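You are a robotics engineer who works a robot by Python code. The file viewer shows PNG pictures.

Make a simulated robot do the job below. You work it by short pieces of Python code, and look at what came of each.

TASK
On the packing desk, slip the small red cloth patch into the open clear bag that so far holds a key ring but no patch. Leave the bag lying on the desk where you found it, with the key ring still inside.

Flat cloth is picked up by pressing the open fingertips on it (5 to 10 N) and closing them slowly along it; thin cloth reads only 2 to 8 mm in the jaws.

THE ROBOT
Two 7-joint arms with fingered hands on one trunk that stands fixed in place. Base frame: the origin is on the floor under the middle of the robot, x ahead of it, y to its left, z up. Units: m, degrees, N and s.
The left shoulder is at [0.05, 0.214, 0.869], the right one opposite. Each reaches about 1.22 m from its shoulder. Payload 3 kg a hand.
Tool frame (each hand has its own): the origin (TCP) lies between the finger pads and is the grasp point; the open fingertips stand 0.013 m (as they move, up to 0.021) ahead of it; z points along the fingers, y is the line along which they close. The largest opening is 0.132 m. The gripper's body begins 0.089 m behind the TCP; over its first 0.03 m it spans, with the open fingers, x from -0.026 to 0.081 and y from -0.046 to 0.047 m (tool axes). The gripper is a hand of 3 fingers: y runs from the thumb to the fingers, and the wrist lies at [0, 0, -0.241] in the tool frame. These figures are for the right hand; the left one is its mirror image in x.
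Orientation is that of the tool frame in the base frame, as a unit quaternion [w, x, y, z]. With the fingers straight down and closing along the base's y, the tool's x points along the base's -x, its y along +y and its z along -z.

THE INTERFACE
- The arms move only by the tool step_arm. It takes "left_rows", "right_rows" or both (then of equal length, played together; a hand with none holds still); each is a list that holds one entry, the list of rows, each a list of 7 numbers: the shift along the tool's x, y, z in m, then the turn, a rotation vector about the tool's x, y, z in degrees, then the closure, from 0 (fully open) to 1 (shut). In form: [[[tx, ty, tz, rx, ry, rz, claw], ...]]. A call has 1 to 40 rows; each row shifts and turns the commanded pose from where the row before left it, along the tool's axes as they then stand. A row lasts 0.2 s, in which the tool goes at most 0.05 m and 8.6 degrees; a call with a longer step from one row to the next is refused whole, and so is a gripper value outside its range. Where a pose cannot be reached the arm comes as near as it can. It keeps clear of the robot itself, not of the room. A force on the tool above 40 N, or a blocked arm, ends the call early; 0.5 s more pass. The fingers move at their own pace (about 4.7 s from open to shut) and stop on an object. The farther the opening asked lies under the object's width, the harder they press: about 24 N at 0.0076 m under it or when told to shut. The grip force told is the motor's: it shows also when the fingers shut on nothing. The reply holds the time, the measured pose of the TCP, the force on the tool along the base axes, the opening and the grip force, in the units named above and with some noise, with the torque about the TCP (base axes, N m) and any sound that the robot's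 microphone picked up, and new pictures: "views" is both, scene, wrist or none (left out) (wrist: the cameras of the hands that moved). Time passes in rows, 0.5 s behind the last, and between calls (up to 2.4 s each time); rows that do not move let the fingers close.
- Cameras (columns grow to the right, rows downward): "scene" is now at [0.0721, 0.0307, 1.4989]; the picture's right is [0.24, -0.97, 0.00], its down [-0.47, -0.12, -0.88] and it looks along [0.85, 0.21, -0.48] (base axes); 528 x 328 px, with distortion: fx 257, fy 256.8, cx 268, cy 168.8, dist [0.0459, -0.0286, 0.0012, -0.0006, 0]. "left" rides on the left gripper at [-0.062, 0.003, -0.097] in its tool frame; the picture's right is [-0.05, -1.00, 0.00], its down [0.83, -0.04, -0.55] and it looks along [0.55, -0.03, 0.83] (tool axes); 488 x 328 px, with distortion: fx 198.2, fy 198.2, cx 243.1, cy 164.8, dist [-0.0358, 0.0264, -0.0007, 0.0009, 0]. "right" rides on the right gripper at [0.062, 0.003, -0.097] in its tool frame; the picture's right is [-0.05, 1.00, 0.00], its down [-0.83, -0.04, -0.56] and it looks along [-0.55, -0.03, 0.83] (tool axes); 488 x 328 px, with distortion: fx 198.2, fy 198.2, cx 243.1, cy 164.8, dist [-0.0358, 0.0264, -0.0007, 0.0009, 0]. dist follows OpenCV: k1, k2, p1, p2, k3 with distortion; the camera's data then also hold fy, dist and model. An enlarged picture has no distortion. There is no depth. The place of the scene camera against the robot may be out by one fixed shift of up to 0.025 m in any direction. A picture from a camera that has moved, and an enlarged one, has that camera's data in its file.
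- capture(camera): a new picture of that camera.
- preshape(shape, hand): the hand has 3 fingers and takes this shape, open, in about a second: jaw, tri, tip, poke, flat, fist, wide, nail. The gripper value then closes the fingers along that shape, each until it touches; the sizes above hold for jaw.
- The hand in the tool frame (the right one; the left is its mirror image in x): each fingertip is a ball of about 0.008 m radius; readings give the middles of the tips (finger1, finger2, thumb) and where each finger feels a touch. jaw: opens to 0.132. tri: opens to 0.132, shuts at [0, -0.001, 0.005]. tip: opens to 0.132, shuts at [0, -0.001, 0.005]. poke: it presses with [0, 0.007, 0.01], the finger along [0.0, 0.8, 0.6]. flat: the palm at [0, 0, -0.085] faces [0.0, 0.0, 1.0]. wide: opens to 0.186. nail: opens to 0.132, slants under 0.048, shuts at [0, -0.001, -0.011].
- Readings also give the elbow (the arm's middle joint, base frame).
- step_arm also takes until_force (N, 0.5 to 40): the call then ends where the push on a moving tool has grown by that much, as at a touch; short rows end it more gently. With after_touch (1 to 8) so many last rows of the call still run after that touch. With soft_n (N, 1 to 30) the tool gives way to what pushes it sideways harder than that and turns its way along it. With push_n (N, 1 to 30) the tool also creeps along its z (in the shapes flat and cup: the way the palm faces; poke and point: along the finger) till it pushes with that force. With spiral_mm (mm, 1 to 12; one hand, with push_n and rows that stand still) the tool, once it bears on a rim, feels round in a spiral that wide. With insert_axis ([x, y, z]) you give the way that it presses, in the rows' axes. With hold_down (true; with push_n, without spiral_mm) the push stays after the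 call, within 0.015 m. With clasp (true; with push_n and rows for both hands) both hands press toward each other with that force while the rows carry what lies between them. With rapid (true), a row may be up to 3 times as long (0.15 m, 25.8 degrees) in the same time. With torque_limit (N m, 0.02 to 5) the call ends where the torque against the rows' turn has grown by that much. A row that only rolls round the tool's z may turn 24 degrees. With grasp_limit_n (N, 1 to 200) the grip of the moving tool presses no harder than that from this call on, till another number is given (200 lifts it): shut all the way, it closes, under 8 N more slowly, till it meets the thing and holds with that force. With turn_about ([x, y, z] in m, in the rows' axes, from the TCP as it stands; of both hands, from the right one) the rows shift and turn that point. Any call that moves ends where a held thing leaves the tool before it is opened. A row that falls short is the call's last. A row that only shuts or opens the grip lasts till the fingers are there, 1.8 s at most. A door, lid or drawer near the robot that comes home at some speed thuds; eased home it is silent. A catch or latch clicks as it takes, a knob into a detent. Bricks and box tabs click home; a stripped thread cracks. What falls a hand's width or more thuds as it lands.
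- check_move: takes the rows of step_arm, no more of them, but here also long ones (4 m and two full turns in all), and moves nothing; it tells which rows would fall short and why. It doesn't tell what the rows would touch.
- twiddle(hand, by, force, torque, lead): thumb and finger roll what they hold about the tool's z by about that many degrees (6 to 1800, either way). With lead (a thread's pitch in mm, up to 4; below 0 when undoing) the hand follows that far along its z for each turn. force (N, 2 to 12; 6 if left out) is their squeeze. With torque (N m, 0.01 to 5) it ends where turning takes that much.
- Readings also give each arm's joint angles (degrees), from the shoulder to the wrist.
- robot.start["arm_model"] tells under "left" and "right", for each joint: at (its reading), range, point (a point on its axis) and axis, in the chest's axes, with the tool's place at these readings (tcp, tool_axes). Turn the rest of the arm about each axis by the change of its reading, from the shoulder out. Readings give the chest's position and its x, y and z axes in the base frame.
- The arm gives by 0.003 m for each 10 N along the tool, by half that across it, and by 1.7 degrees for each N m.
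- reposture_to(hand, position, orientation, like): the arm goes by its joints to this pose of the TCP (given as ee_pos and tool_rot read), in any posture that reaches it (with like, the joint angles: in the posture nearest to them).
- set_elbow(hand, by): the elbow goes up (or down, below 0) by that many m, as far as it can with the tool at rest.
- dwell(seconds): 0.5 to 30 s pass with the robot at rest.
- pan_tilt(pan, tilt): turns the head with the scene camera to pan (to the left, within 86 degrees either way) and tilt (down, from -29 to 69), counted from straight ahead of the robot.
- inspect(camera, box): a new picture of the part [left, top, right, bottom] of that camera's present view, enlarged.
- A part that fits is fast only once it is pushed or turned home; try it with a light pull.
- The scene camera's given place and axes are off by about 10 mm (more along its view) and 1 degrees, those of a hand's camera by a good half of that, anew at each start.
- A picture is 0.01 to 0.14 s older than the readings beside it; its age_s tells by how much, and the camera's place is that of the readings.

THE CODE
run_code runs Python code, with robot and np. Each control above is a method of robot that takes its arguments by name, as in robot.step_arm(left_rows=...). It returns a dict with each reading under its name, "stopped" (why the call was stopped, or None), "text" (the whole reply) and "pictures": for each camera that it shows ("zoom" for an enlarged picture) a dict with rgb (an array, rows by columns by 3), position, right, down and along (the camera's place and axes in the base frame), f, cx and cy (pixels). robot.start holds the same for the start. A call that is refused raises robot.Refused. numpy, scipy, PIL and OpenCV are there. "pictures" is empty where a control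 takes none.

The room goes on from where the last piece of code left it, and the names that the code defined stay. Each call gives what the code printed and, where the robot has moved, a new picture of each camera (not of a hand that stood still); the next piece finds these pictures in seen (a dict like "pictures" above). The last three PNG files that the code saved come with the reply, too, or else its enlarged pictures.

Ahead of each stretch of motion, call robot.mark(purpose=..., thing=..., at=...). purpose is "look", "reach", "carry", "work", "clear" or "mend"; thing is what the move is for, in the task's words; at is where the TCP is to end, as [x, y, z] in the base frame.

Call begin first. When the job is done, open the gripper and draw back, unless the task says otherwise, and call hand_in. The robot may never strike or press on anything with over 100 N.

Request:
begin()

```text
The code runs in /workdir/runs/start0.
clock: 0.0
left_ee_pos: [0.5985, 0.313, 0.9991]
left_tool_rot: [0.0, -0.067, 0.998, 0.0]
left_force: [-0.3, 0.0, 0.9]
left_torque: [-0.04, 0.0, 0.02]
left_width: 0.132
left_finger_force: 0.0
left_shape: jaw
left_fingertips: [[-0.012, 0.074, 0.0053], [0.0121, 0.0739, 0.0046], [-0.0007, -0.0744, 0.0039]]
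left_joint angles: [9.4, 8.6, 0.7, 19.9, -1.4, 24.8, 88.1]
left_elbow: [0.3787, 0.2742, 1.396]
right_ee_pos: [0.7173, -0.2063, 0.9571]
right_tool_rot: [0.0, -0.067, 0.998, 0.0]
right_force: [-0.2, -0.5, 0.6]
right_torque: [0.03, 0.0, 0.02]
right_width: 0.1318
right_finger_force: 0.1
right_shape: jaw
right_fingertips: [[0.012, 0.0736, 0.0046], [-0.012, 0.0737, 0.005], [-0.0005, -0.0745, 0.004]]
right_joint angles: [13.1, 15.0, -9.8, 12.2, 13.7, 28.2, -98.1]
right_elbow: [0.4783, -0.2032, 1.3218]
chest position: [-0.0004, 0.0002, 0.9531]
chest axes: [[1.0, 0.0, 0.0], [0.0, 1.0, 0.0], [0.0, 0.0, 1.0]]
head pan, tilt: [14.1, 29.0]
at 0 s; pictures: scene, right, left
```

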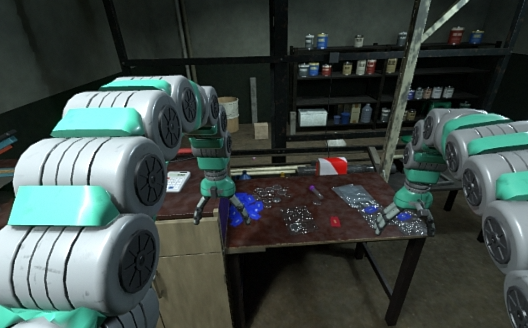

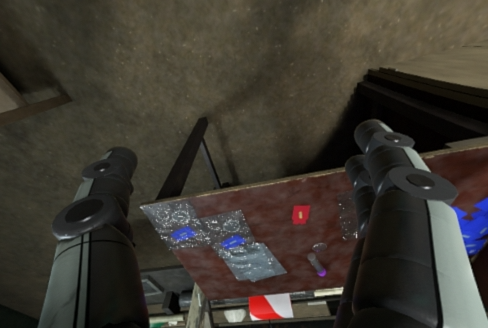

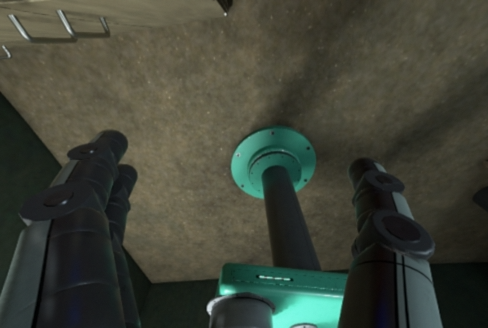

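```python
from PIL import Image
print(robot.start.keys())
print(robot.start['arm_model'])
for k,v in robot.start['pictures'].items():
    print(k,{a:b for a,b in v.items() if a!='rgb'})
r=robot.inspect(camera='scene',box=[220,140,440,260])
z=r['pictures']['zoom']; print({a:b for a,b in z.items() if a!='rgb'}, z['rgb'].shape)
r=robot.inspect(camera='scene',box=[270,185,360,245])
r=robot.inspect(camera='right',box=[130,170,380,320])
```

```text
dict_keys(['stopped', 'text', 'clock', 'left_ee_pos', 'left_tool_rot', 'left_force', 'left_torque', 'left_width', 'left_finger_force', 'left_shape', 'left_fingertips', 'left_joint angles', 'left_elbow', 'right_ee_pos', 'right_tool_rot', 'right_force', 'right_torque', 'right_width', 'right_finger_force', 'right_shape', 'right_fingertips', 'right_joint angles', 'right_elbow', 'chest position', 'chest axes', 'head pan, tilt', 'pictures', 'arm_model'])
{'left': {'at': [9.41, 8.59, 0.75, 19.92, -1.41, 24.84, 88.06], 'range': [[-141.0, 141.0], [-24.0, 37.0], [-36.0, 36.0], [-17.0, 37.0], [-164.0, 164.0], [-39.0, 39.0], [-172.0, 172.0]], 'point': [[0.05, 0.2137, -0.085], [0.0833, 0.2193, 0.1473], [0.1481, 0.231, 0.2837], [0.3756, 0.2752, 0.4419], [0.4476, 0.2875, 0.4218], [0.5981, 0.3132, 0.2866], [0.5982, 0.3132, 0.2266]], 'axis': [[0.0, 0.0, 1.0], [-0.4904, 2.9596, 0.0], [-1.7767, -0.2944, 0.8699], [-0.6986, 3.9374, -0.0942], [-0.9501, -0.1622, 0.2665], [-0.5048, 2.9572, 0.0002], [-0.0003, -0.0001, 1.0]], 'slides': [False, False, False, False, False, False, False], 'tcp': [0.5982, 0.3132, 0.0452], 'tool_axes': [[-0.9909, -0.1347, -0.0003], [-0.1347, 0.9909, 0.0001], [0.0003, 0.0001, -1.0]]}, 'right': {'at': [13.13, 15.01, -9.76, 12.22, 13.73, 28.19, -98.12], 'range': [[-141.0, 141.0], [-24.0, 37.0], [-36.0, 36.0], [-17.0, 37.0], [-164.0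, 164.0], [-39.0, 39.0], [-172.0, 172.0]], 'point': [[0.05, -0.2138, -0.085], [0.106, -0.2268, 0.1388], [0.2126, -0.2385, 0.2451], [0.479, -0.2047, 0.3658], [0.5544, -0.2052, 0.3587], [0.7185, -0.2063, 0.2438], [0.7185, -0.2063, 0.1838]], 'axis': [[0.0, 0.0, -1.0], [0.6816, 2.9215, 0.0], [1.3767, -0.3212, -1.4148], [-0.0644, 3.8863, -0.9449], [0.9955, -0.0065, -0.0946], [0.0196, 2.9999, 0.0], [0.0, 0.0, -1.0]], 'slides': [False, False, False, False, False, False, False], 'tcp': [0.7185, -0.2063, 0.0024], 'tool_axes': [[-0.9909, -0.1348, 0.0], [-0.1348, 0.9909, 0.0], [0.0, 0.0, -1.0]]}}
scene {'position': array([0.0721, 0.0307, 1.4989]), 'right': array([ 0.2438, -0.9698,  0.    ]), 'down': array([-0.4696, -0.118 , -0.875 ]), 'along': array([ 0.8486,  0.2133, -0.4842]), 'f': 257.0, 'cx': 268.0, 'cy': 168.8, 'fy': 256.8, 'dist': array([ 0.0459, -0.0286,  0.0012, -0.0006,  0.    ]), 'model': 'radial', 'age_s': 0.029}
right {'position': array([ 0.6571, -0.2099,  1.0532]), 'right': array([-8.410e-02,  9.964e-01, -5.000e-04]), 'down': array([0.8284, 0.0702, 0.5557]), 'along': array([ 0.5538,  0.0463, -0.8314]), 'f': 198.2, 'cx': 243.1, 'cy': 164.8, 'fy': 198.2, 'dist': array([-0.0358,  0.0264, -0.0007,  0.0009,  0.    ]), 'model': 'radial', 'age_s': 0.037}
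left {'position': array([0.6598, 0.3248, 1.0965]), 'right': array([ 1.865e-01, -9.825e-01,  8.000e-04]), 'down': array([-0.817 , -0.1547,  0.5555]), 'along': array([-0.5456, -0.1042, -0.8315]), 'f': 198.2, 'cx': 243.1, 'cy': 164.8, 'fy': 198.2, 'dist': array([-0.0358,  0.0264, -0.0007,  0.0009,  0.    ]), 'model': 'radial', 'age_s': 0.04}
{'position': array([0.0721, 0.0307, 1.4989]), 'right': array([ 0.2438, -0.9698,  0.    ]), 'down': array([-0.4696, -0.118 , -0.875 ]), 'along': array([ 0.8486,  0.2133, -0.4842]), 'f': 623.5, 'cx': 116.2, 'cy': 89.2, 'age_s': 0.029} (328, 528, 3)
at 0 s; pictures: 002_zoom.png, 003_zoom.png, 004_zoom.png
```

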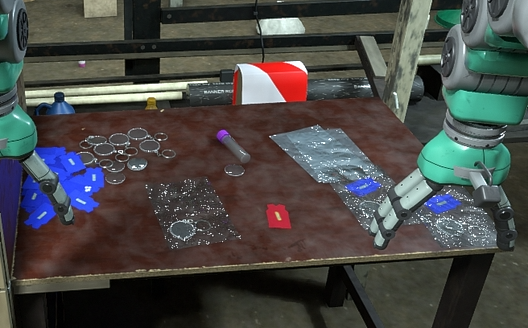

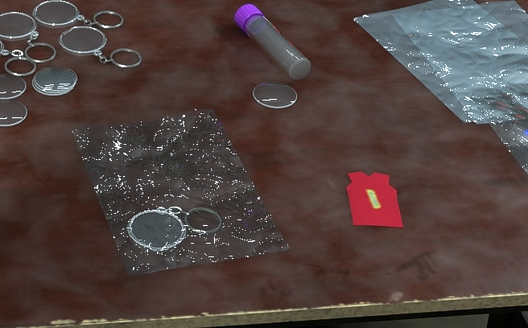

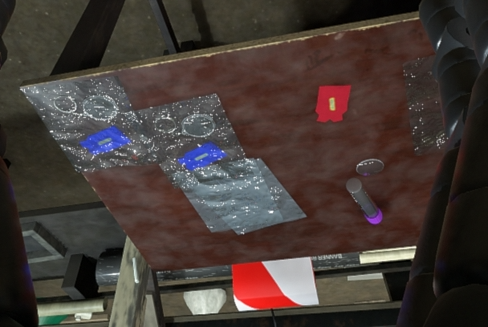

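```python
import cv2
from scipy.spatial.transform import Rotation as Rot
def ray(p,u,v):
    if 'dist' in p:
        K=np.array([[p['f'],0,p['cx']],[0,p.get('fy',p['f']),p['cy']],[0,0,1]])
        x,y=cv2.undistortPoints(np.array([[[u,v]]],float),K,np.array(p['dist']))[0,0]
    else:
        x,y=(u-p['cx'])/p['f'],(v-p['cy'])/p['f']
    d=x*np.array(p['right'])+y*np.array(p['down'])+np.array(p['along'])
    return np.array(p['position']),d/np.linalg.norm(d)
def onz(p,u,v,z):
    o,d=ray(p,u,v); return o+d*(z-o[2])/d[2]
def tri(*obs):
    A=np.zeros((3,3));b=np.zeros(3)
    for p,u,v in obs:
        o,d=ray(p,u,v); M=np.eye(3)-np.outer(d,d);A+=M;b+=M@o
    X=np.linalg.solve(A,b)
    return X,[round(float(np.linalg.norm(np.cross(X-ray(p,u,v)[0],ray(p,u,v)[1]))),4) for p,u,v in obs]
def proj(p,X):
    d=np.array(X)-np.array(p['position']); x=d@p['right']/(d@p['along']);y=d@p['down']/(d@p['along'])
    if 'dist' in p:
        k1,k2,p1,p2,k3=p['dist'];r2=x*x+y*y;s=1+k1*r2+k2*r2*r2
        x,y=x*s+2*p1*x*y+p2*(r2+2*x*x),y*s+p1*(r2+2*y*y)+2*p2*x*y
    return np.array([p['cx']+p['f']*x,p['cy']+p.get('fy',p['f'])*y])
def save(p,name,s=2,gam=1):
    a=p['rgb']
    if gam!=1: a=(255*(a/255.)**gam).astype(np.uint8)
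    Image.fromarray(a).resize((a.shape[1]*s,a.shape[0]*s),Image.LANCZOS).save(name)
def zoom(cam,box):
    return robot.inspect(camera=cam,box=box)['pictures']['zoom']
zs1=zoom('scene',[272,199,328,239]); save(zs1,'a.png')
zs2=zoom('scene',[300,180,388,240]); save(zs2,'b.png')
zr1=zoom('right',[270,180,390,290]); save(zr1,'c.png')
```

```text
at 0 s; pictures: a.png, b.png, c.png
```

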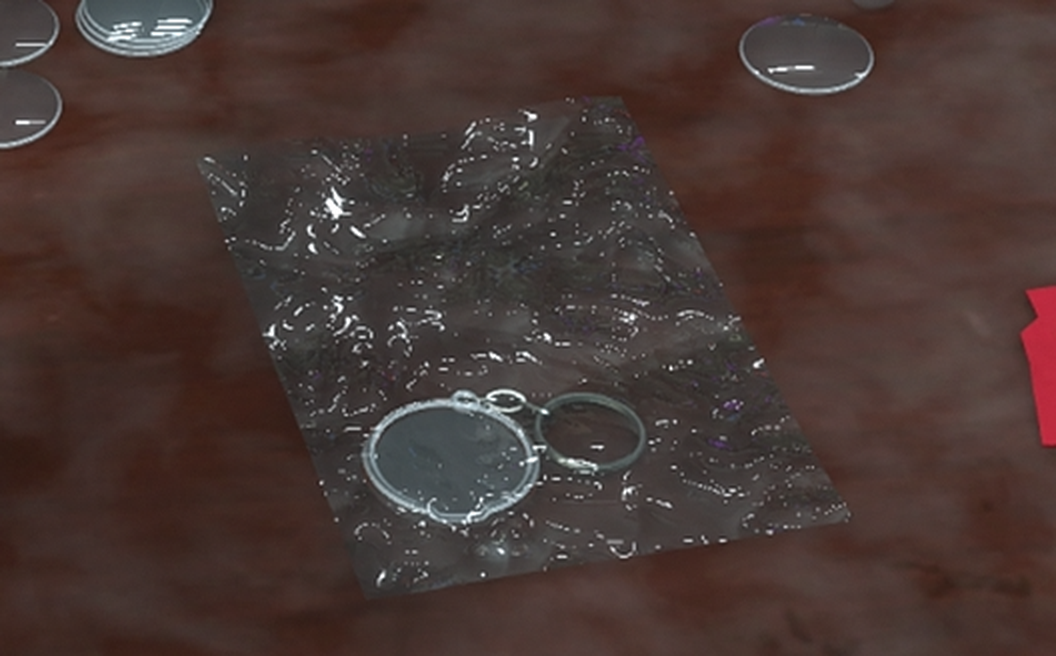

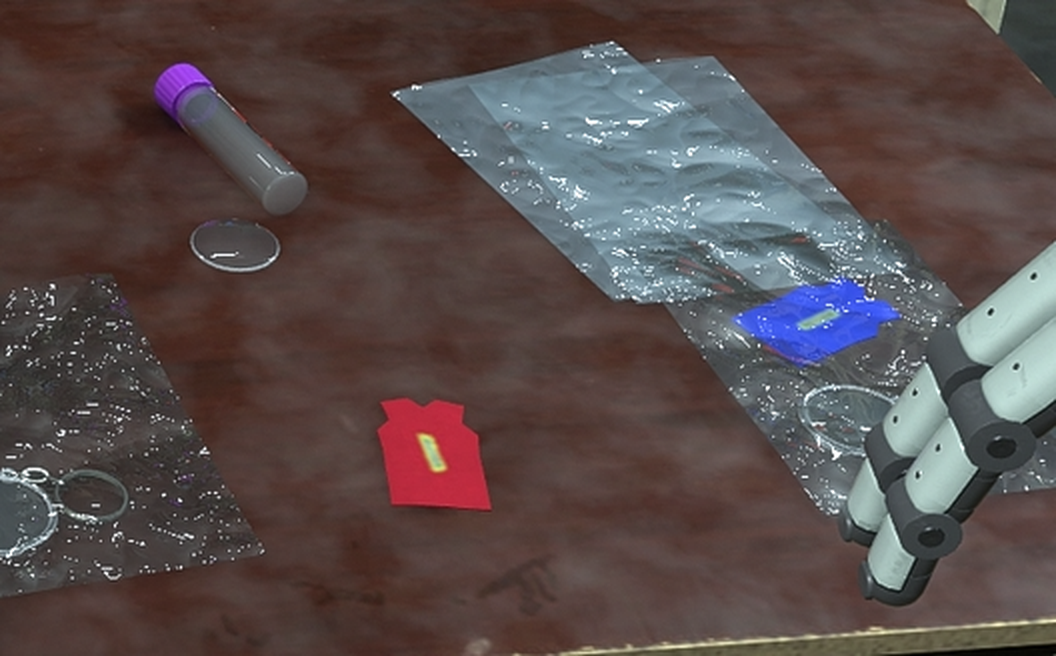

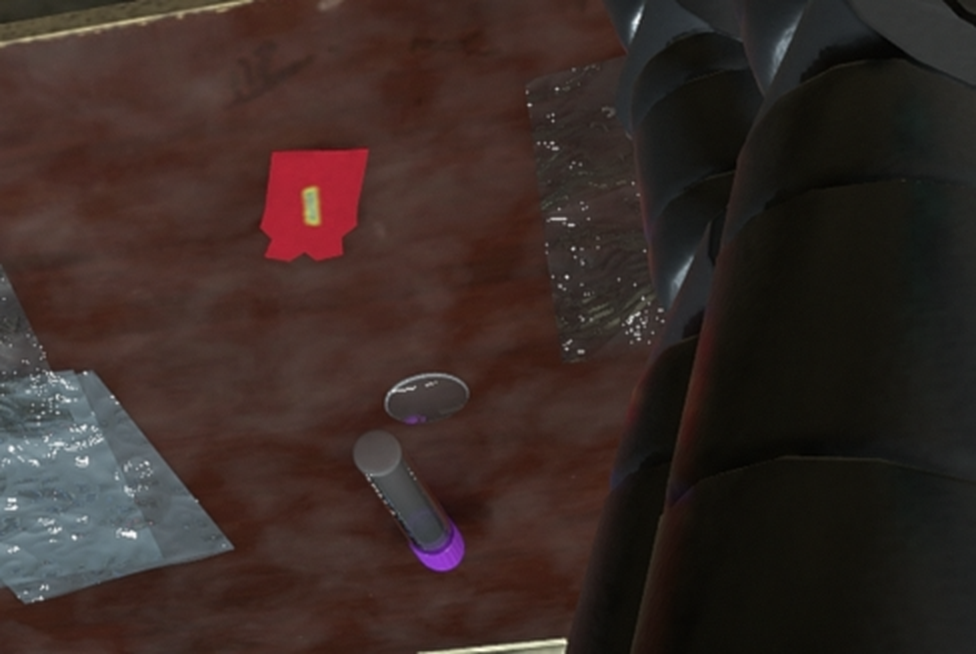

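```python
def h(p,u,v): return (p,u/2,v/2)
pairs={'patch near left':((392,505),(369,149)),'patch near right':((492,511),(273,152)),'patch far left':((382,401),(342,255)),'patch far right':((464,404),(265,259)),'disc':((235,245),(427,398)),'bag near right':((266,553),(527,82)),'bag far right':((111,273),(564,362)),'stack corner':((391,93),(234,548))}
for k,(a,b) in pairs.items():
    X,e=tri(h(zs2,*a),h(zr1,*b)); print(k,X.round(4),e)
for z in (0.70,0.72,0.74):
  print(z)
  for k,a in {'FL':(195,156),'FR':(622,97),'NR':(853,520),'NL':(366,598),'disc':(452,460),'ring':(590,432)}.items():
    print(k,onz(*h(zs1,*a),z).round(4))
```

```text
patch near left [ 0.9753 -0.0277  0.731 ] [0.0044, 0.0044]
patch near right [ 0.9766 -0.0661  0.7348] [0.0046, 0.0046]
patch far left [ 1.0405 -0.021   0.7293] [0.0053, 0.0053]
patch far right [ 1.0428 -0.0541  0.7322] [0.0056, 0.0056]
disc [1.1446 0.0489 0.7235] [0.0051, 0.0051]
bag near right [0.9328 0.0192 0.7338] [0.0037, 0.0037]
bag far right [1.1066 0.101  0.7265] [0.0045, 0.0045]
stack corner [ 1.2919 -0.0146  0.7219] [0.0062, 0.0062]
0.7
FL [1.0881 0.2253 0.7   ]
FR [1.1494 0.1029 0.7   ]
NR [0.9754 0.0195 0.7   ]
NL [0.9138 0.1425 0.7   ]
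disc [0.9726 0.1287 0.7   ]
ring [0.9933 0.0931 0.7   ]
0.72
FL [1.0627 0.2204 0.72  ]
FR [1.1224 0.1011 0.72  ]
NR [0.9528 0.0198 0.72  ]
NL [0.8927 0.1397 0.72  ]
disc [0.95   0.1262 0.72  ]
ring [0.9702 0.0916 0.72  ]
0.74
FL [1.0373 0.2156 0.74  ]
FR [1.0955 0.0993 0.74  ]
NR [0.9302 0.0201 0.74  ]
NL [0.8716 0.1369 0.74  ]
disc [0.9275 0.1238 0.74  ]
ring [0.9472 0.09   0.74  ]
at 0 s; pictures: none, as the robot has not moved
```

```python
def avgzoom(cam,box,n=6):
    ps=[zoom(cam,box) for _ in range(n)]
    p=dict(ps[-1]); p['avg']=np.mean([q['rgb'].astype(float) for q in ps],0); p['rgb']=p['avg'].astype(np.uint8); return p
def enh(p,name,lo=20,hi=130,s=2):
    a=p.get('avg',p['rgb']).astype(float)
    a=np.clip((a-lo)/(hi-lo),0,1)*255
    Image.fromarray(a.astype(np.uint8)).resize((a.shape[1]*s,a.shape[0]*s),Image.BICUBIC).save(name)
za=avgzoom('scene',[278,199,312,220]); enh(za,'a.png',s=3)
zb=avgzoom('scene',[286,220,320,241]); enh(zb,'b.png',s=3)
zc=avgzoom('right',[330,185,375,240]); enh(zc,'c.png',10,110,s=3)
```

```text
at 0 s; pictures: a.png, b.png, c.png
```

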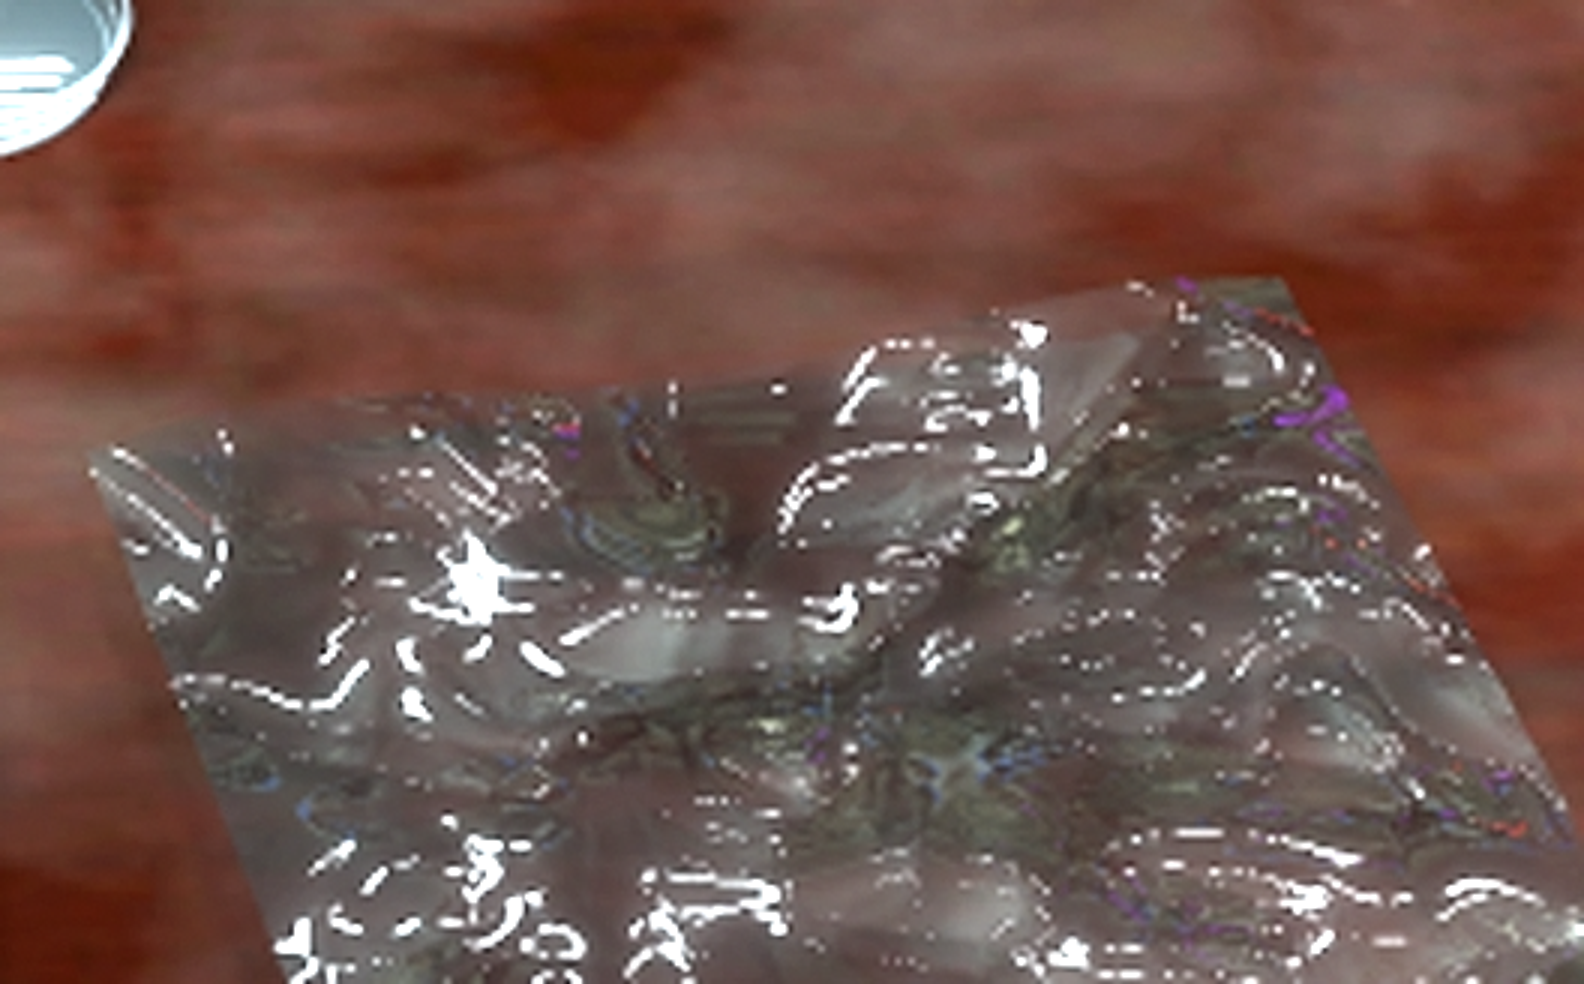

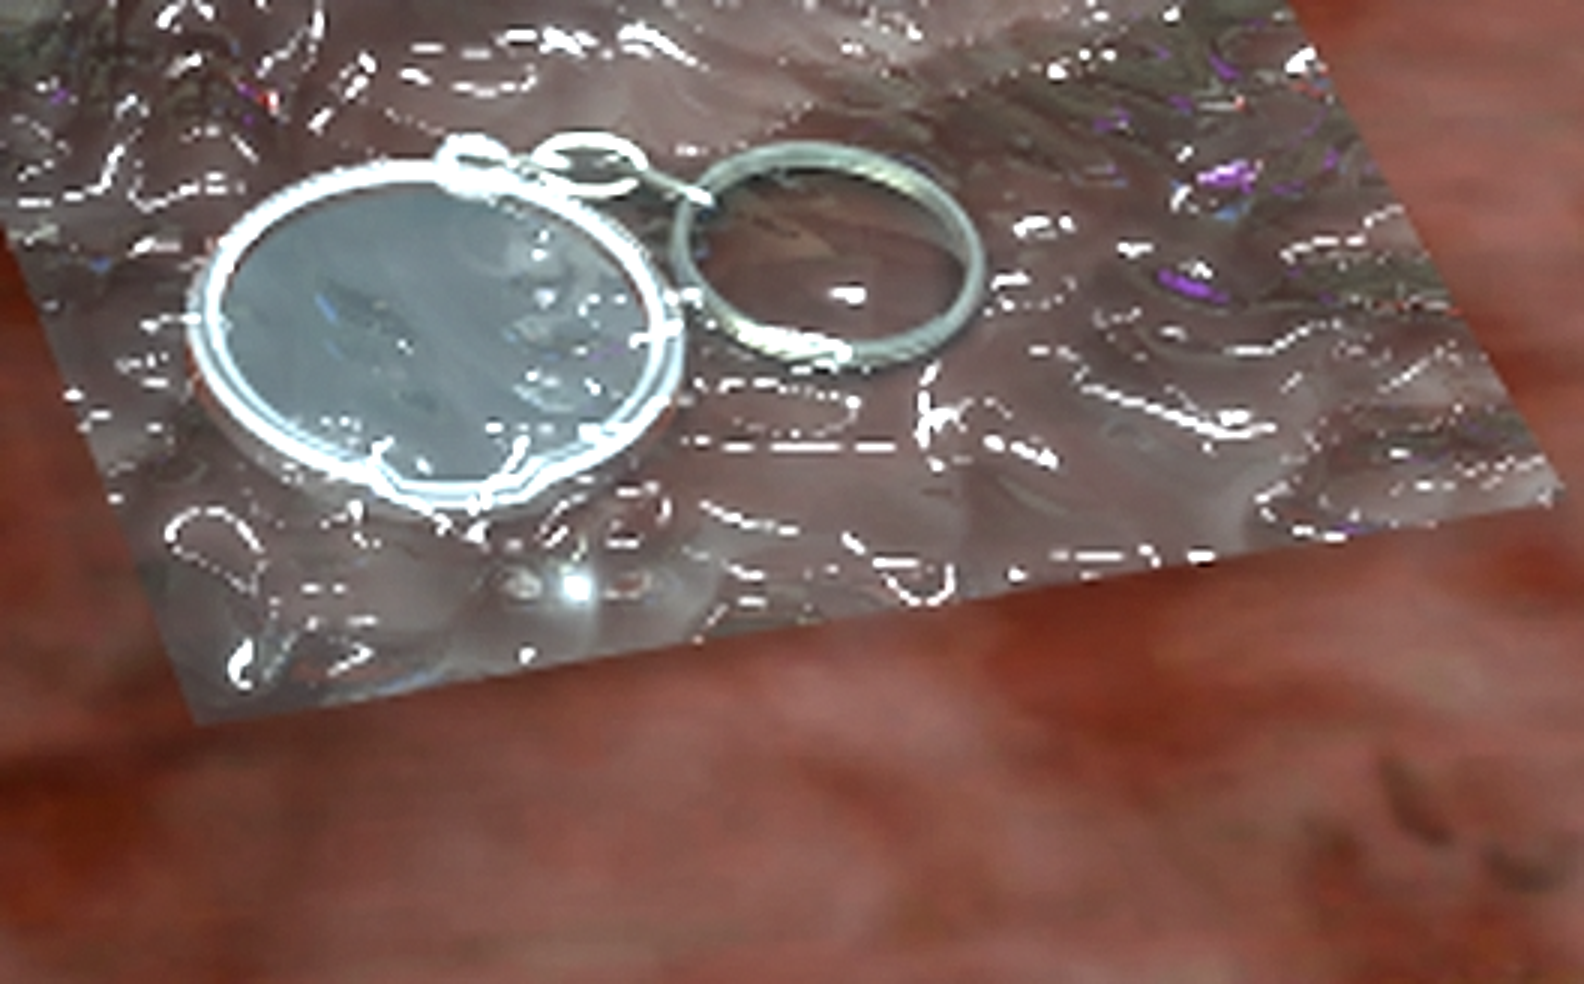

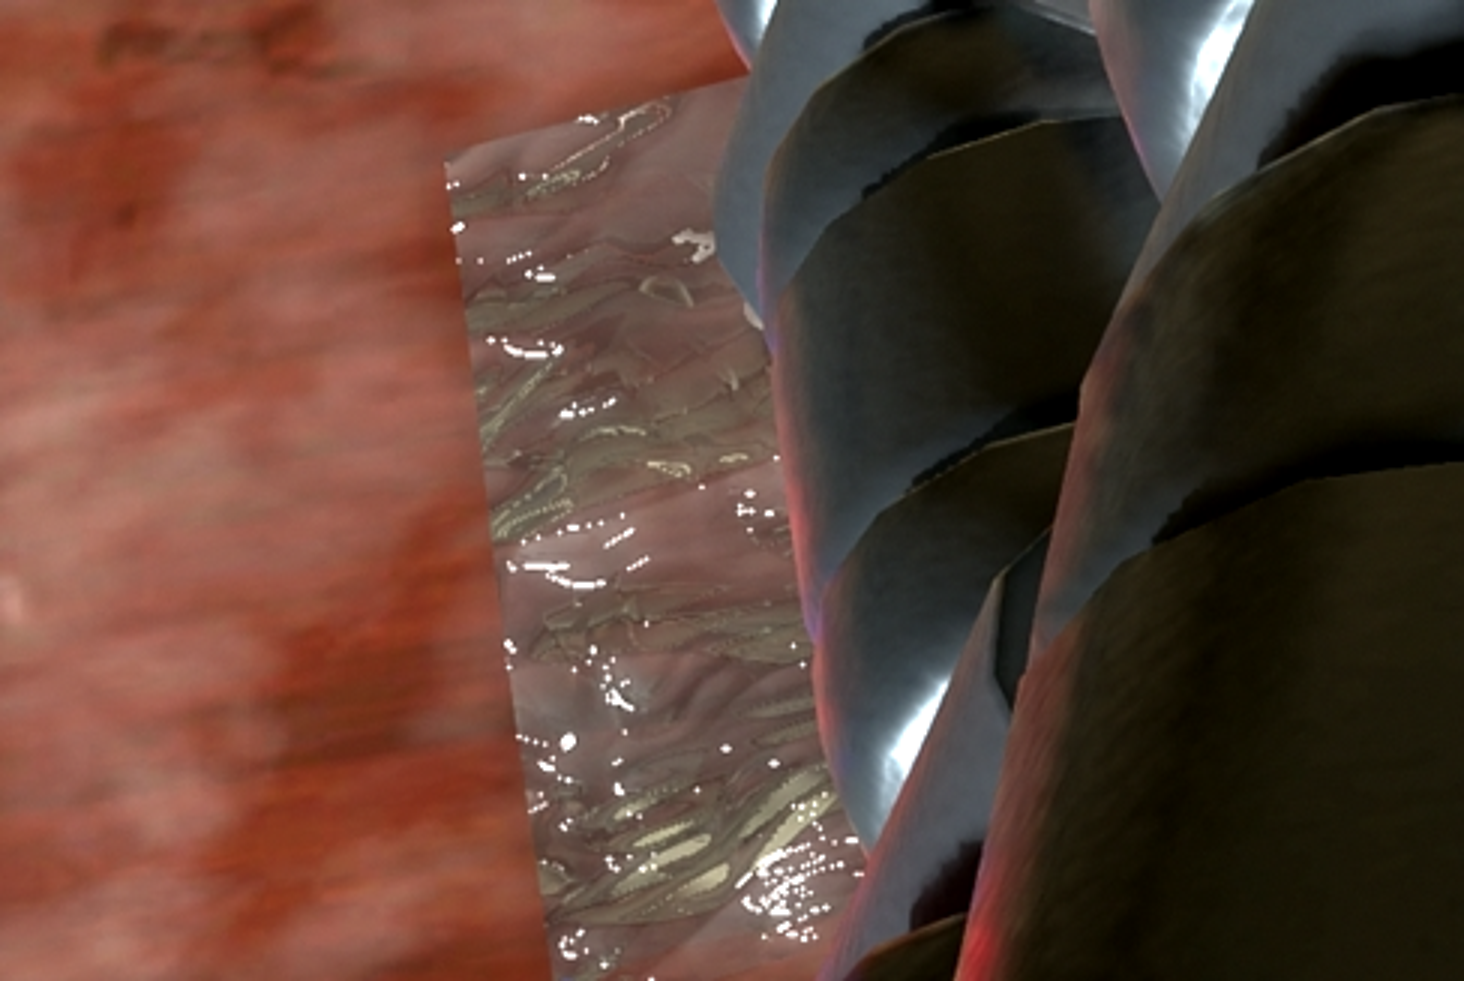

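```python
state=dict(robot.start)
def Rq(q): return Rot.from_quat([q[1],q[2],q[3],q[0]]).as_matrix()
def qR(R):
    q=Rot.from_matrix(R).as_quat(); return [q[3],q[0],q[1],q[2]]
def pose(hd): return np.array(state[hd+'_ee_pos']),Rq(state[hd+'_tool_rot'])
def row(p0,R0,p1,R1,c):
    return [float(x) for x in list(R0.T@(np.array(p1)-p0))+list(np.degrees(Rot.from_matrix(R0.T@R1).as_rotvec()))+[c]]
D=np.diag([-1.,1,-1])
def Rz(a): return Rot.from_euler('z',a,degrees=True).as_matrix()
def Ry(a): return Rot.from_euler('y',a,degrees=True).as_matrix()
def Rx(a): return Rot.from_euler('x',a,degrees=True).as_matrix()
def ori(az,tilt,roll=0):
    # fingers lean toward azimuth az by tilt from straight down; roll about tool z
    return Rz(az)@Ry(-tilt)@D@Rz(roll)
def chk(hd,p,R):
    p0,R0=pose(hd)
    return robot.check_move(**{hd+'_rows':[[row(p0,R0,p,R,0)]]})
print(ori(0,30)[:,2])
for t in (0,20,35,50):
    print('R patch',t,chk('right',[1.005,-0.042,0.745],ori(10,t))['text'])
for t in (0,20,35,50):
    print('L mouth',t,chk('left',[1.06,0.15,0.745],ori(-3,t))['text'])
for t in (0,20,35):
    print('L bottom',t,chk('left',[0.92,0.08,0.745],ori(-3,t))['text'])
```

```text
[ 0.5        0.        -0.8660254]
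R patch 0 right hand would fall short: row 1 (row 1: joint 6 at its end (1 is at the shoulder); short by 0.222 m and 1.0 degrees; no clear posture reaches the last pose from here)
right fingertips at the last pose, as now bent (base frame): [[0.981, 0.029, 0.739], [1.005, 0.033, 0.739], [1.019, -0.115, 0.74]]
R patch 20 right hand would fall short: row 1 (row 1: the arm can't take that pose from this posture; short by 0.116 m and 6.0 degrees; no clear posture reaches the last pose from here; it does with the tool turned by [3.0, -15.0, 0.0] degrees about the base axes)
right fingertips at the last pose, as now bent (base frame): [[0.984, 0.03, 0.735], [1.006, 0.034, 0.743], [1.02, -0.115, 0.74]]
R patch 35 every row is in reach
right fingertips at the last pose, as now bent (base frame): [[0.986, 0.03, 0.733], [1.006, 0.033, 0.747], [1.021, -0.115, 0.741]]
R patch 50 every row is in reach
right fingertips at the last pose, as now bent (base frame): [[0.989, 0.031, 0.732], [1.004, 0.033, 0.75], [1.022, -0.115, 0.742]]
L mouth 0 left hand would fall short: row 1 (row 1: joint 6 at its end (1 is at the shoulder); short by 0.251 m and 4.0 degrees; no clear posture reaches the last pose from here)
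left fingertips at the last pose, as now bent (base frame): [[1.076, 0.224, 0.74], [1.052, 0.225, 0.74], [1.056, 0.076, 0.741]]
L mouth 20 left hand would fall short: row 1 (row 1: the arm can't take that pose from this posture; short by 0.156 m and 7.0 degrees; no clear posture reaches the last pose from here; it does with the tool turned by [-2.0, -30.0, 0.0] degrees about the base axes)
left fingertips at the last pose, as now bent (base frame): [[1.077, 0.224, 0.744], [1.054, 0.225, 0.736], [1.058, 0.076, 0.741]]
L mouth 35 left hand would fall short: row 1 (row 1: the arm can't take that pose from this posture; short by 0.059 m and 4.0 degrees; no clear posture reaches the last pose from here; it does with the tool turned by [-1.0, -15.0, 0.0] degrees about the base axes)
left fingertips at the last pose, as now bent (base frame): [[1.076, 0.224, 0.748], [1.057, 0.225, 0.734], [1.058, 0.076, 0.742]]
L mouth 50 every row is in reach
left fingertips at the last pose, as now bent (base frame): [[1.075, 0.224, 0.751], [1.06, 0.225, 0.733], [1.059, 0.076, 0.742]]
L bottom 0 left hand would fall short: row 1 (row 1: the arm can't take that pose from this posture; short by 0.096 m and 2.0 degrees; no clear posture reaches the last pose from here; it does with the tool turned by [-1.0, -15.0, 0.0] degrees about the base axes)
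left fingertips at the last pose, as now bent (base frame): [[0.936, 0.154, 0.74], [0.912, 0.155, 0.74], [0.916, 0.006, 0.741]]
L bottom 20 every row is in reach
left fingertips at the last pose, as now bent (base frame): [[0.937, 0.154, 0.744], [0.914, 0.155, 0.736], [0.918, 0.006, 0.741]]
L bottom 35 every row is in reach
left fingertips at the last pose, as now bent (base frame): [[0.937, 0.154, 0.748], [0.917, 0.155, 0.734], [0.919, 0.006, 0.742]]
at 0 s; pictures: scene
```

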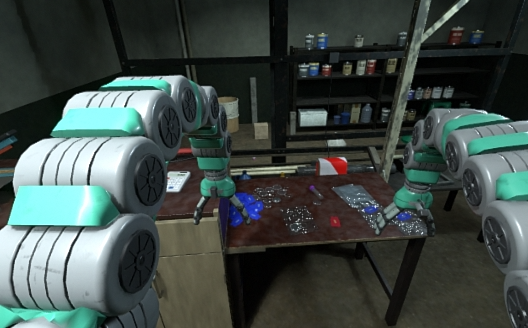

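```python
def upd(r):
    for k,v in r.items():
        if k not in('pictures',): state[k]=v
    return r
robot.mark(purpose='reach',thing='open clear bag with the key ring',at=[1.06,0.15,0.745])
r=upd(robot.preshape(shape='tip',hand='left')); print(r['text'])
z=zoom('scene',[170,165,270,235]); save(z,'a.png',gam=0.7)
z=zoom('scene',[355,180,445,245]); save(z,'b.png',gam=0.7)
```

```text
clock: 0.9
left_ee_pos: [0.5986, 0.313, 0.9991]
left_tool_rot: [0.0, -0.067, 0.998, 0.0]
left_force: [-0.3, -0.7, 0.4]
left_torque: [-0.02, 0.0, 0.01]
left_width: 0.132
left_finger_force: 0.1
left_shape: tip
left_fingertips: [[-0.012, 0.074, 0.0053], [0.0121, 0.0739, 0.0046], [-0.0007, -0.0744, 0.0039]]
left_joint angles: [9.4, 8.6, 0.7, 19.9, -1.4, 24.8, 88.1]
left_elbow: [0.3787, 0.2742, 1.396]
right_ee_pos: [0.7173, -0.2063, 0.9571]
right_tool_rot: [0.0, -0.067, 0.998, 0.0]
right_force: [-0.1, 1.0, -0.7]
right_torque: [0.02, 0.0, 0.0]
right_width: 0.1318
right_finger_force: 0.0
right_shape: jaw
right_fingertips: [[0.012, 0.0736, 0.0046], [-0.012, 0.0737, 0.005], [-0.0005, -0.0745, 0.004]]
right_joint angles: [13.1, 15.0, -9.8, 12.2, 13.7, 28.2, -98.1]
right_elbow: [0.4783, -0.2032, 1.3218]
chest position: [-0.0004, 0.0002, 0.9531]
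chest axes: [[1.0, 0.0, 0.0], [0.0, 1.0, 0.0], [0.0, 0.0, 1.0]]
head pan, tilt: [14.1, 29.0]
at 1 s; pictures: scene, a.png, b.png
```

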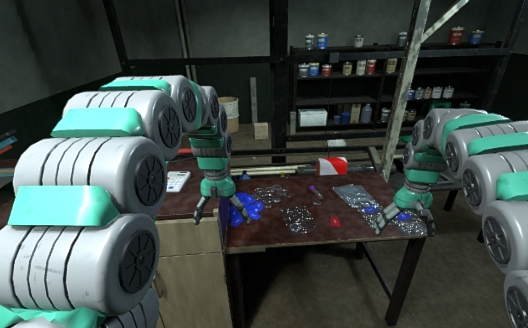

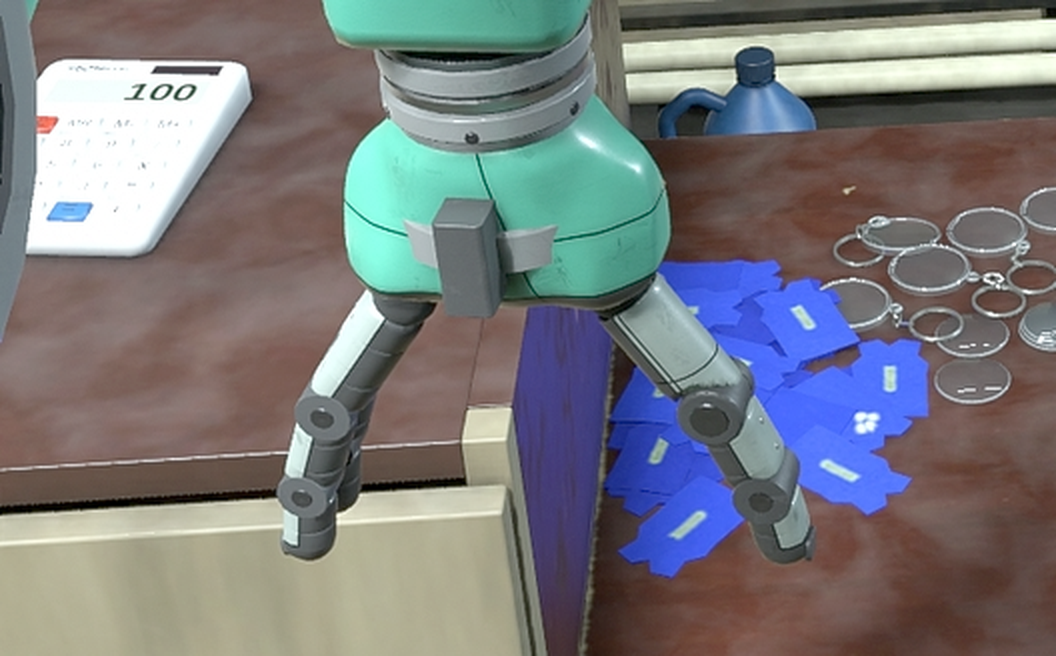

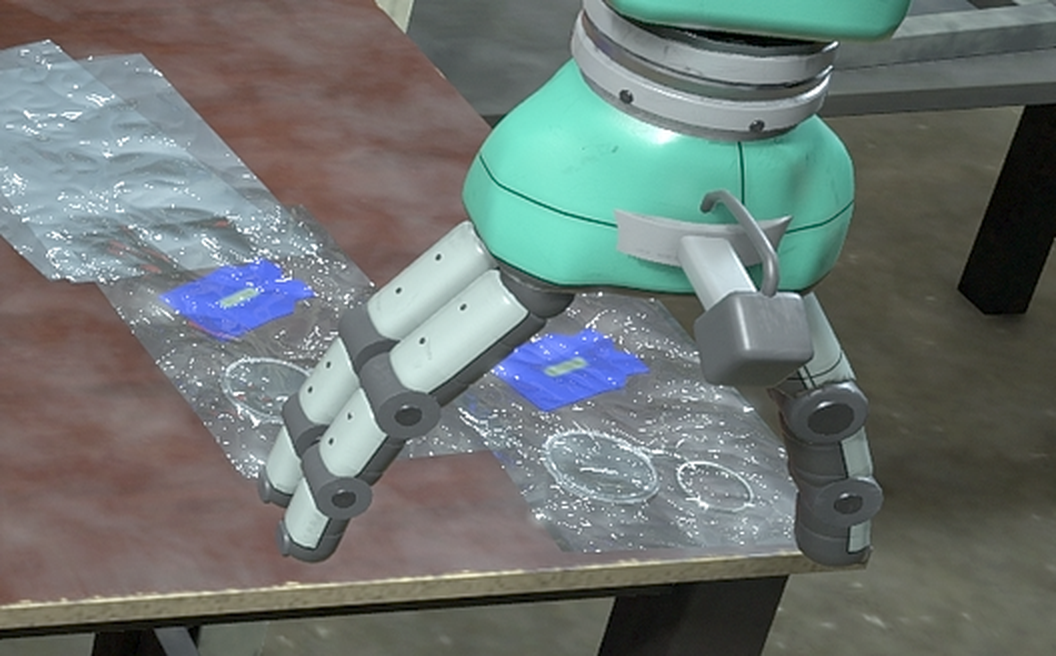

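```python
sc=robot.start['pictures']['scene']
for k,uv in {'desk NL':(226,250),'desk NR':(432,233),'desk FL':(236,179),'desk FR':(378,172)}.items(): print(k,onz(sc,*uv,0.73).round(3))
def ok(hd,p,R): return 'every row is in reach' in chk(hd,p,R)['text']
for az in (0,12,25):
    for t in (42,46,50,54,58,62):
        if ok('left',[1.06,0.15,0.742],ori(az,t,15)): print('L',az,t);break
for az in (-20,0,10,25,40):
    for t in (28,32,36,40,44,48,52,56):
        if ok('right',[1.005,-0.042,0.742],ori(az,t,-15)): print('R',az,t);break
```

```text
desk NL [0.742 0.369 0.73 ]
desk NR [ 1.047 -0.437  0.73 ]
desk FL [1.257 0.519 0.73 ]
desk FR [ 1.543 -0.281  0.73 ]
L 0 46
L 12 50
L 25 62
R -20 44
R 0 36
R 10 36
R 25 36
R 40 44
at 1 s; pictures: scene
```

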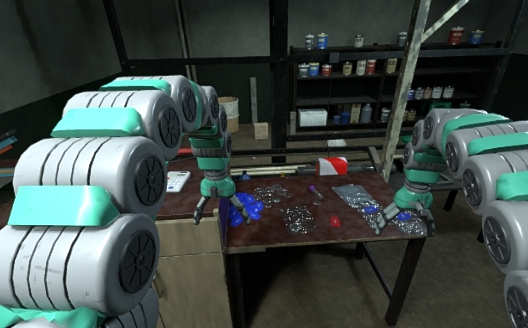

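```python
from scipy.spatial.transform import Slerp
claw={'left':0.0,'right':0.0}
def path_rows(hd,wps,v=0.035,w=7.0,n=None,start=None):
    # wps: list of (p,R,c); one eased flowing path through them
    p0,R0=start if start is not None else pose(hd)
    P=[p0]+[np.array(a[0],float) for a in wps]; Rs=[R0]+[a[1] for a in wps]; C=[claw[hd]]+[a[2] for a in wps]
    L=[max(np.linalg.norm(P[i+1]-P[i])/v,np.degrees(Rot.from_matrix(Rs[i].T@Rs[i+1]).magnitude())/w,1e-3) for i in range(len(wps))]
    S=np.r_[0,np.cumsum(L)]
    if n is None: n=max(2,int(np.ceil(S[-1]*1.25)))
    t=np.linspace(0,1,n+1); e=0.55*t+0.45*(3*t*t-2*t**3); s=np.clip(e*S[-1],0,S[-1])
    sl=Slerp(S,Rot.from_matrix(np.array(Rs)))(s).as_matrix()
    PP=np.stack([np.interp(s,S,np.array(P)[:,k]) for k in range(3)],1); CC=np.interp(s,S,C)
    return [row(PP[i],sl[i],PP[i+1],sl[i+1],CC[i+1]) for i in range(n)]
def brief(r,hds):
    print('t',r.get('clock'),'stopped',r['stopped'])
    for hd in hds:
        print(hd,{k[len(hd)+1:]:v for k,v in r.items() if k.startswith(hd) and 'elbow' not in k})
    for k in r:
        if not k.startswith(('left','right')) and k not in('text','pictures','clock','stopped','chest position','chest axes','head pan, tilt'): print(k,r[k])
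def step(rows,**kw):
    r=upd(robot.step_arm(**{hd+'_rows':[rw] for hd,rw in rows.items()},**kw))
    for hd,rw in rows.items(): claw[hd]=rw[-1][6]
    brief(r,rows.keys()); return r
def go(hd,wps,v=0.035,w=7.0,n=None,**kw):
    rows=path_rows(hd,wps,v,w,n)
    t=robot.check_move(**{hd+'_rows':[rows]})['text']
    if 'every row is in reach' not in t:
        print('NOT MOVED',t); return None
    return step({hd:rows},**kw)
def tips(hd):
    p,R=pose(hd); return (p+np.array(state[hd+'_fingertips'])@R.T).round(4)
robot.mark(purpose='reach',thing='open clear bag with the key ring',at=[1.03,0.143,0.80])
r=go('left',[([0.80,0.22,0.95],ori(9,26,4),0.4),([1.03,0.143,0.80],ori(12,52,10),0.62)])
print(tips('left'))
```

```text
t 5.2 stopped None
left {'ee_pos': [1.0297, 0.1427, 0.8008], 'tool_rot': [0.427, -0.017, 0.9, 0.083], 'force': [-0.2, 0.1, 0.3], 'torque': [-0.01, -0.01, 0.0], 'width': 0.0505, 'finger_force': 0.0, 'shape': 'tip', 'fingertips': [[-0.0116, 0.0342, 0.0053], [0.0113, 0.034, 0.0047], [0.0009, -0.0336, 0.0042]], 'joint angles': [17.8, 29.6, -18.9, 3.0, -40.1, 13.2, 135.0], "joints allow a turn about the tool's z of": [310.0, -50.0]}
[[1.0376 0.1768 0.8111]
 [1.0227 0.1774 0.7937]
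 [1.0358 0.1103 0.793 ]]
at 5 s; pictures: scene, left
```

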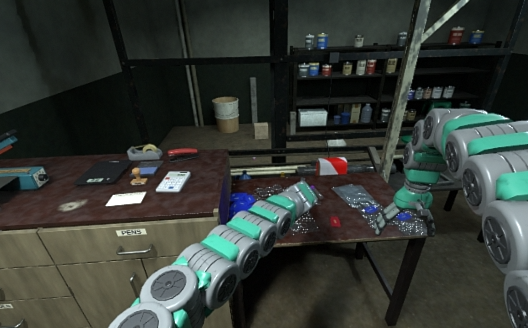

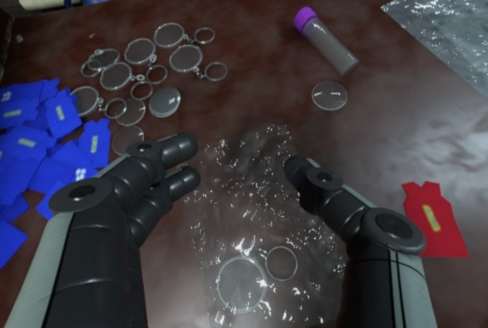

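```python
L1=seen['left']
zl1=avgzoom('left',[170,100,330,208]); enh(zl1,'a.png',10,150,s=3)
zl2=avgzoom('left',[150,110,488,328]); enh(zl2,'b.png',0,170,s=3)
zs3=avgzoom('scene',[262,170,362,240]); enh(zs3,'c.png',0,200,s=2)
```

```text
at 5 s; pictures: a.png, b.png, c.png
```

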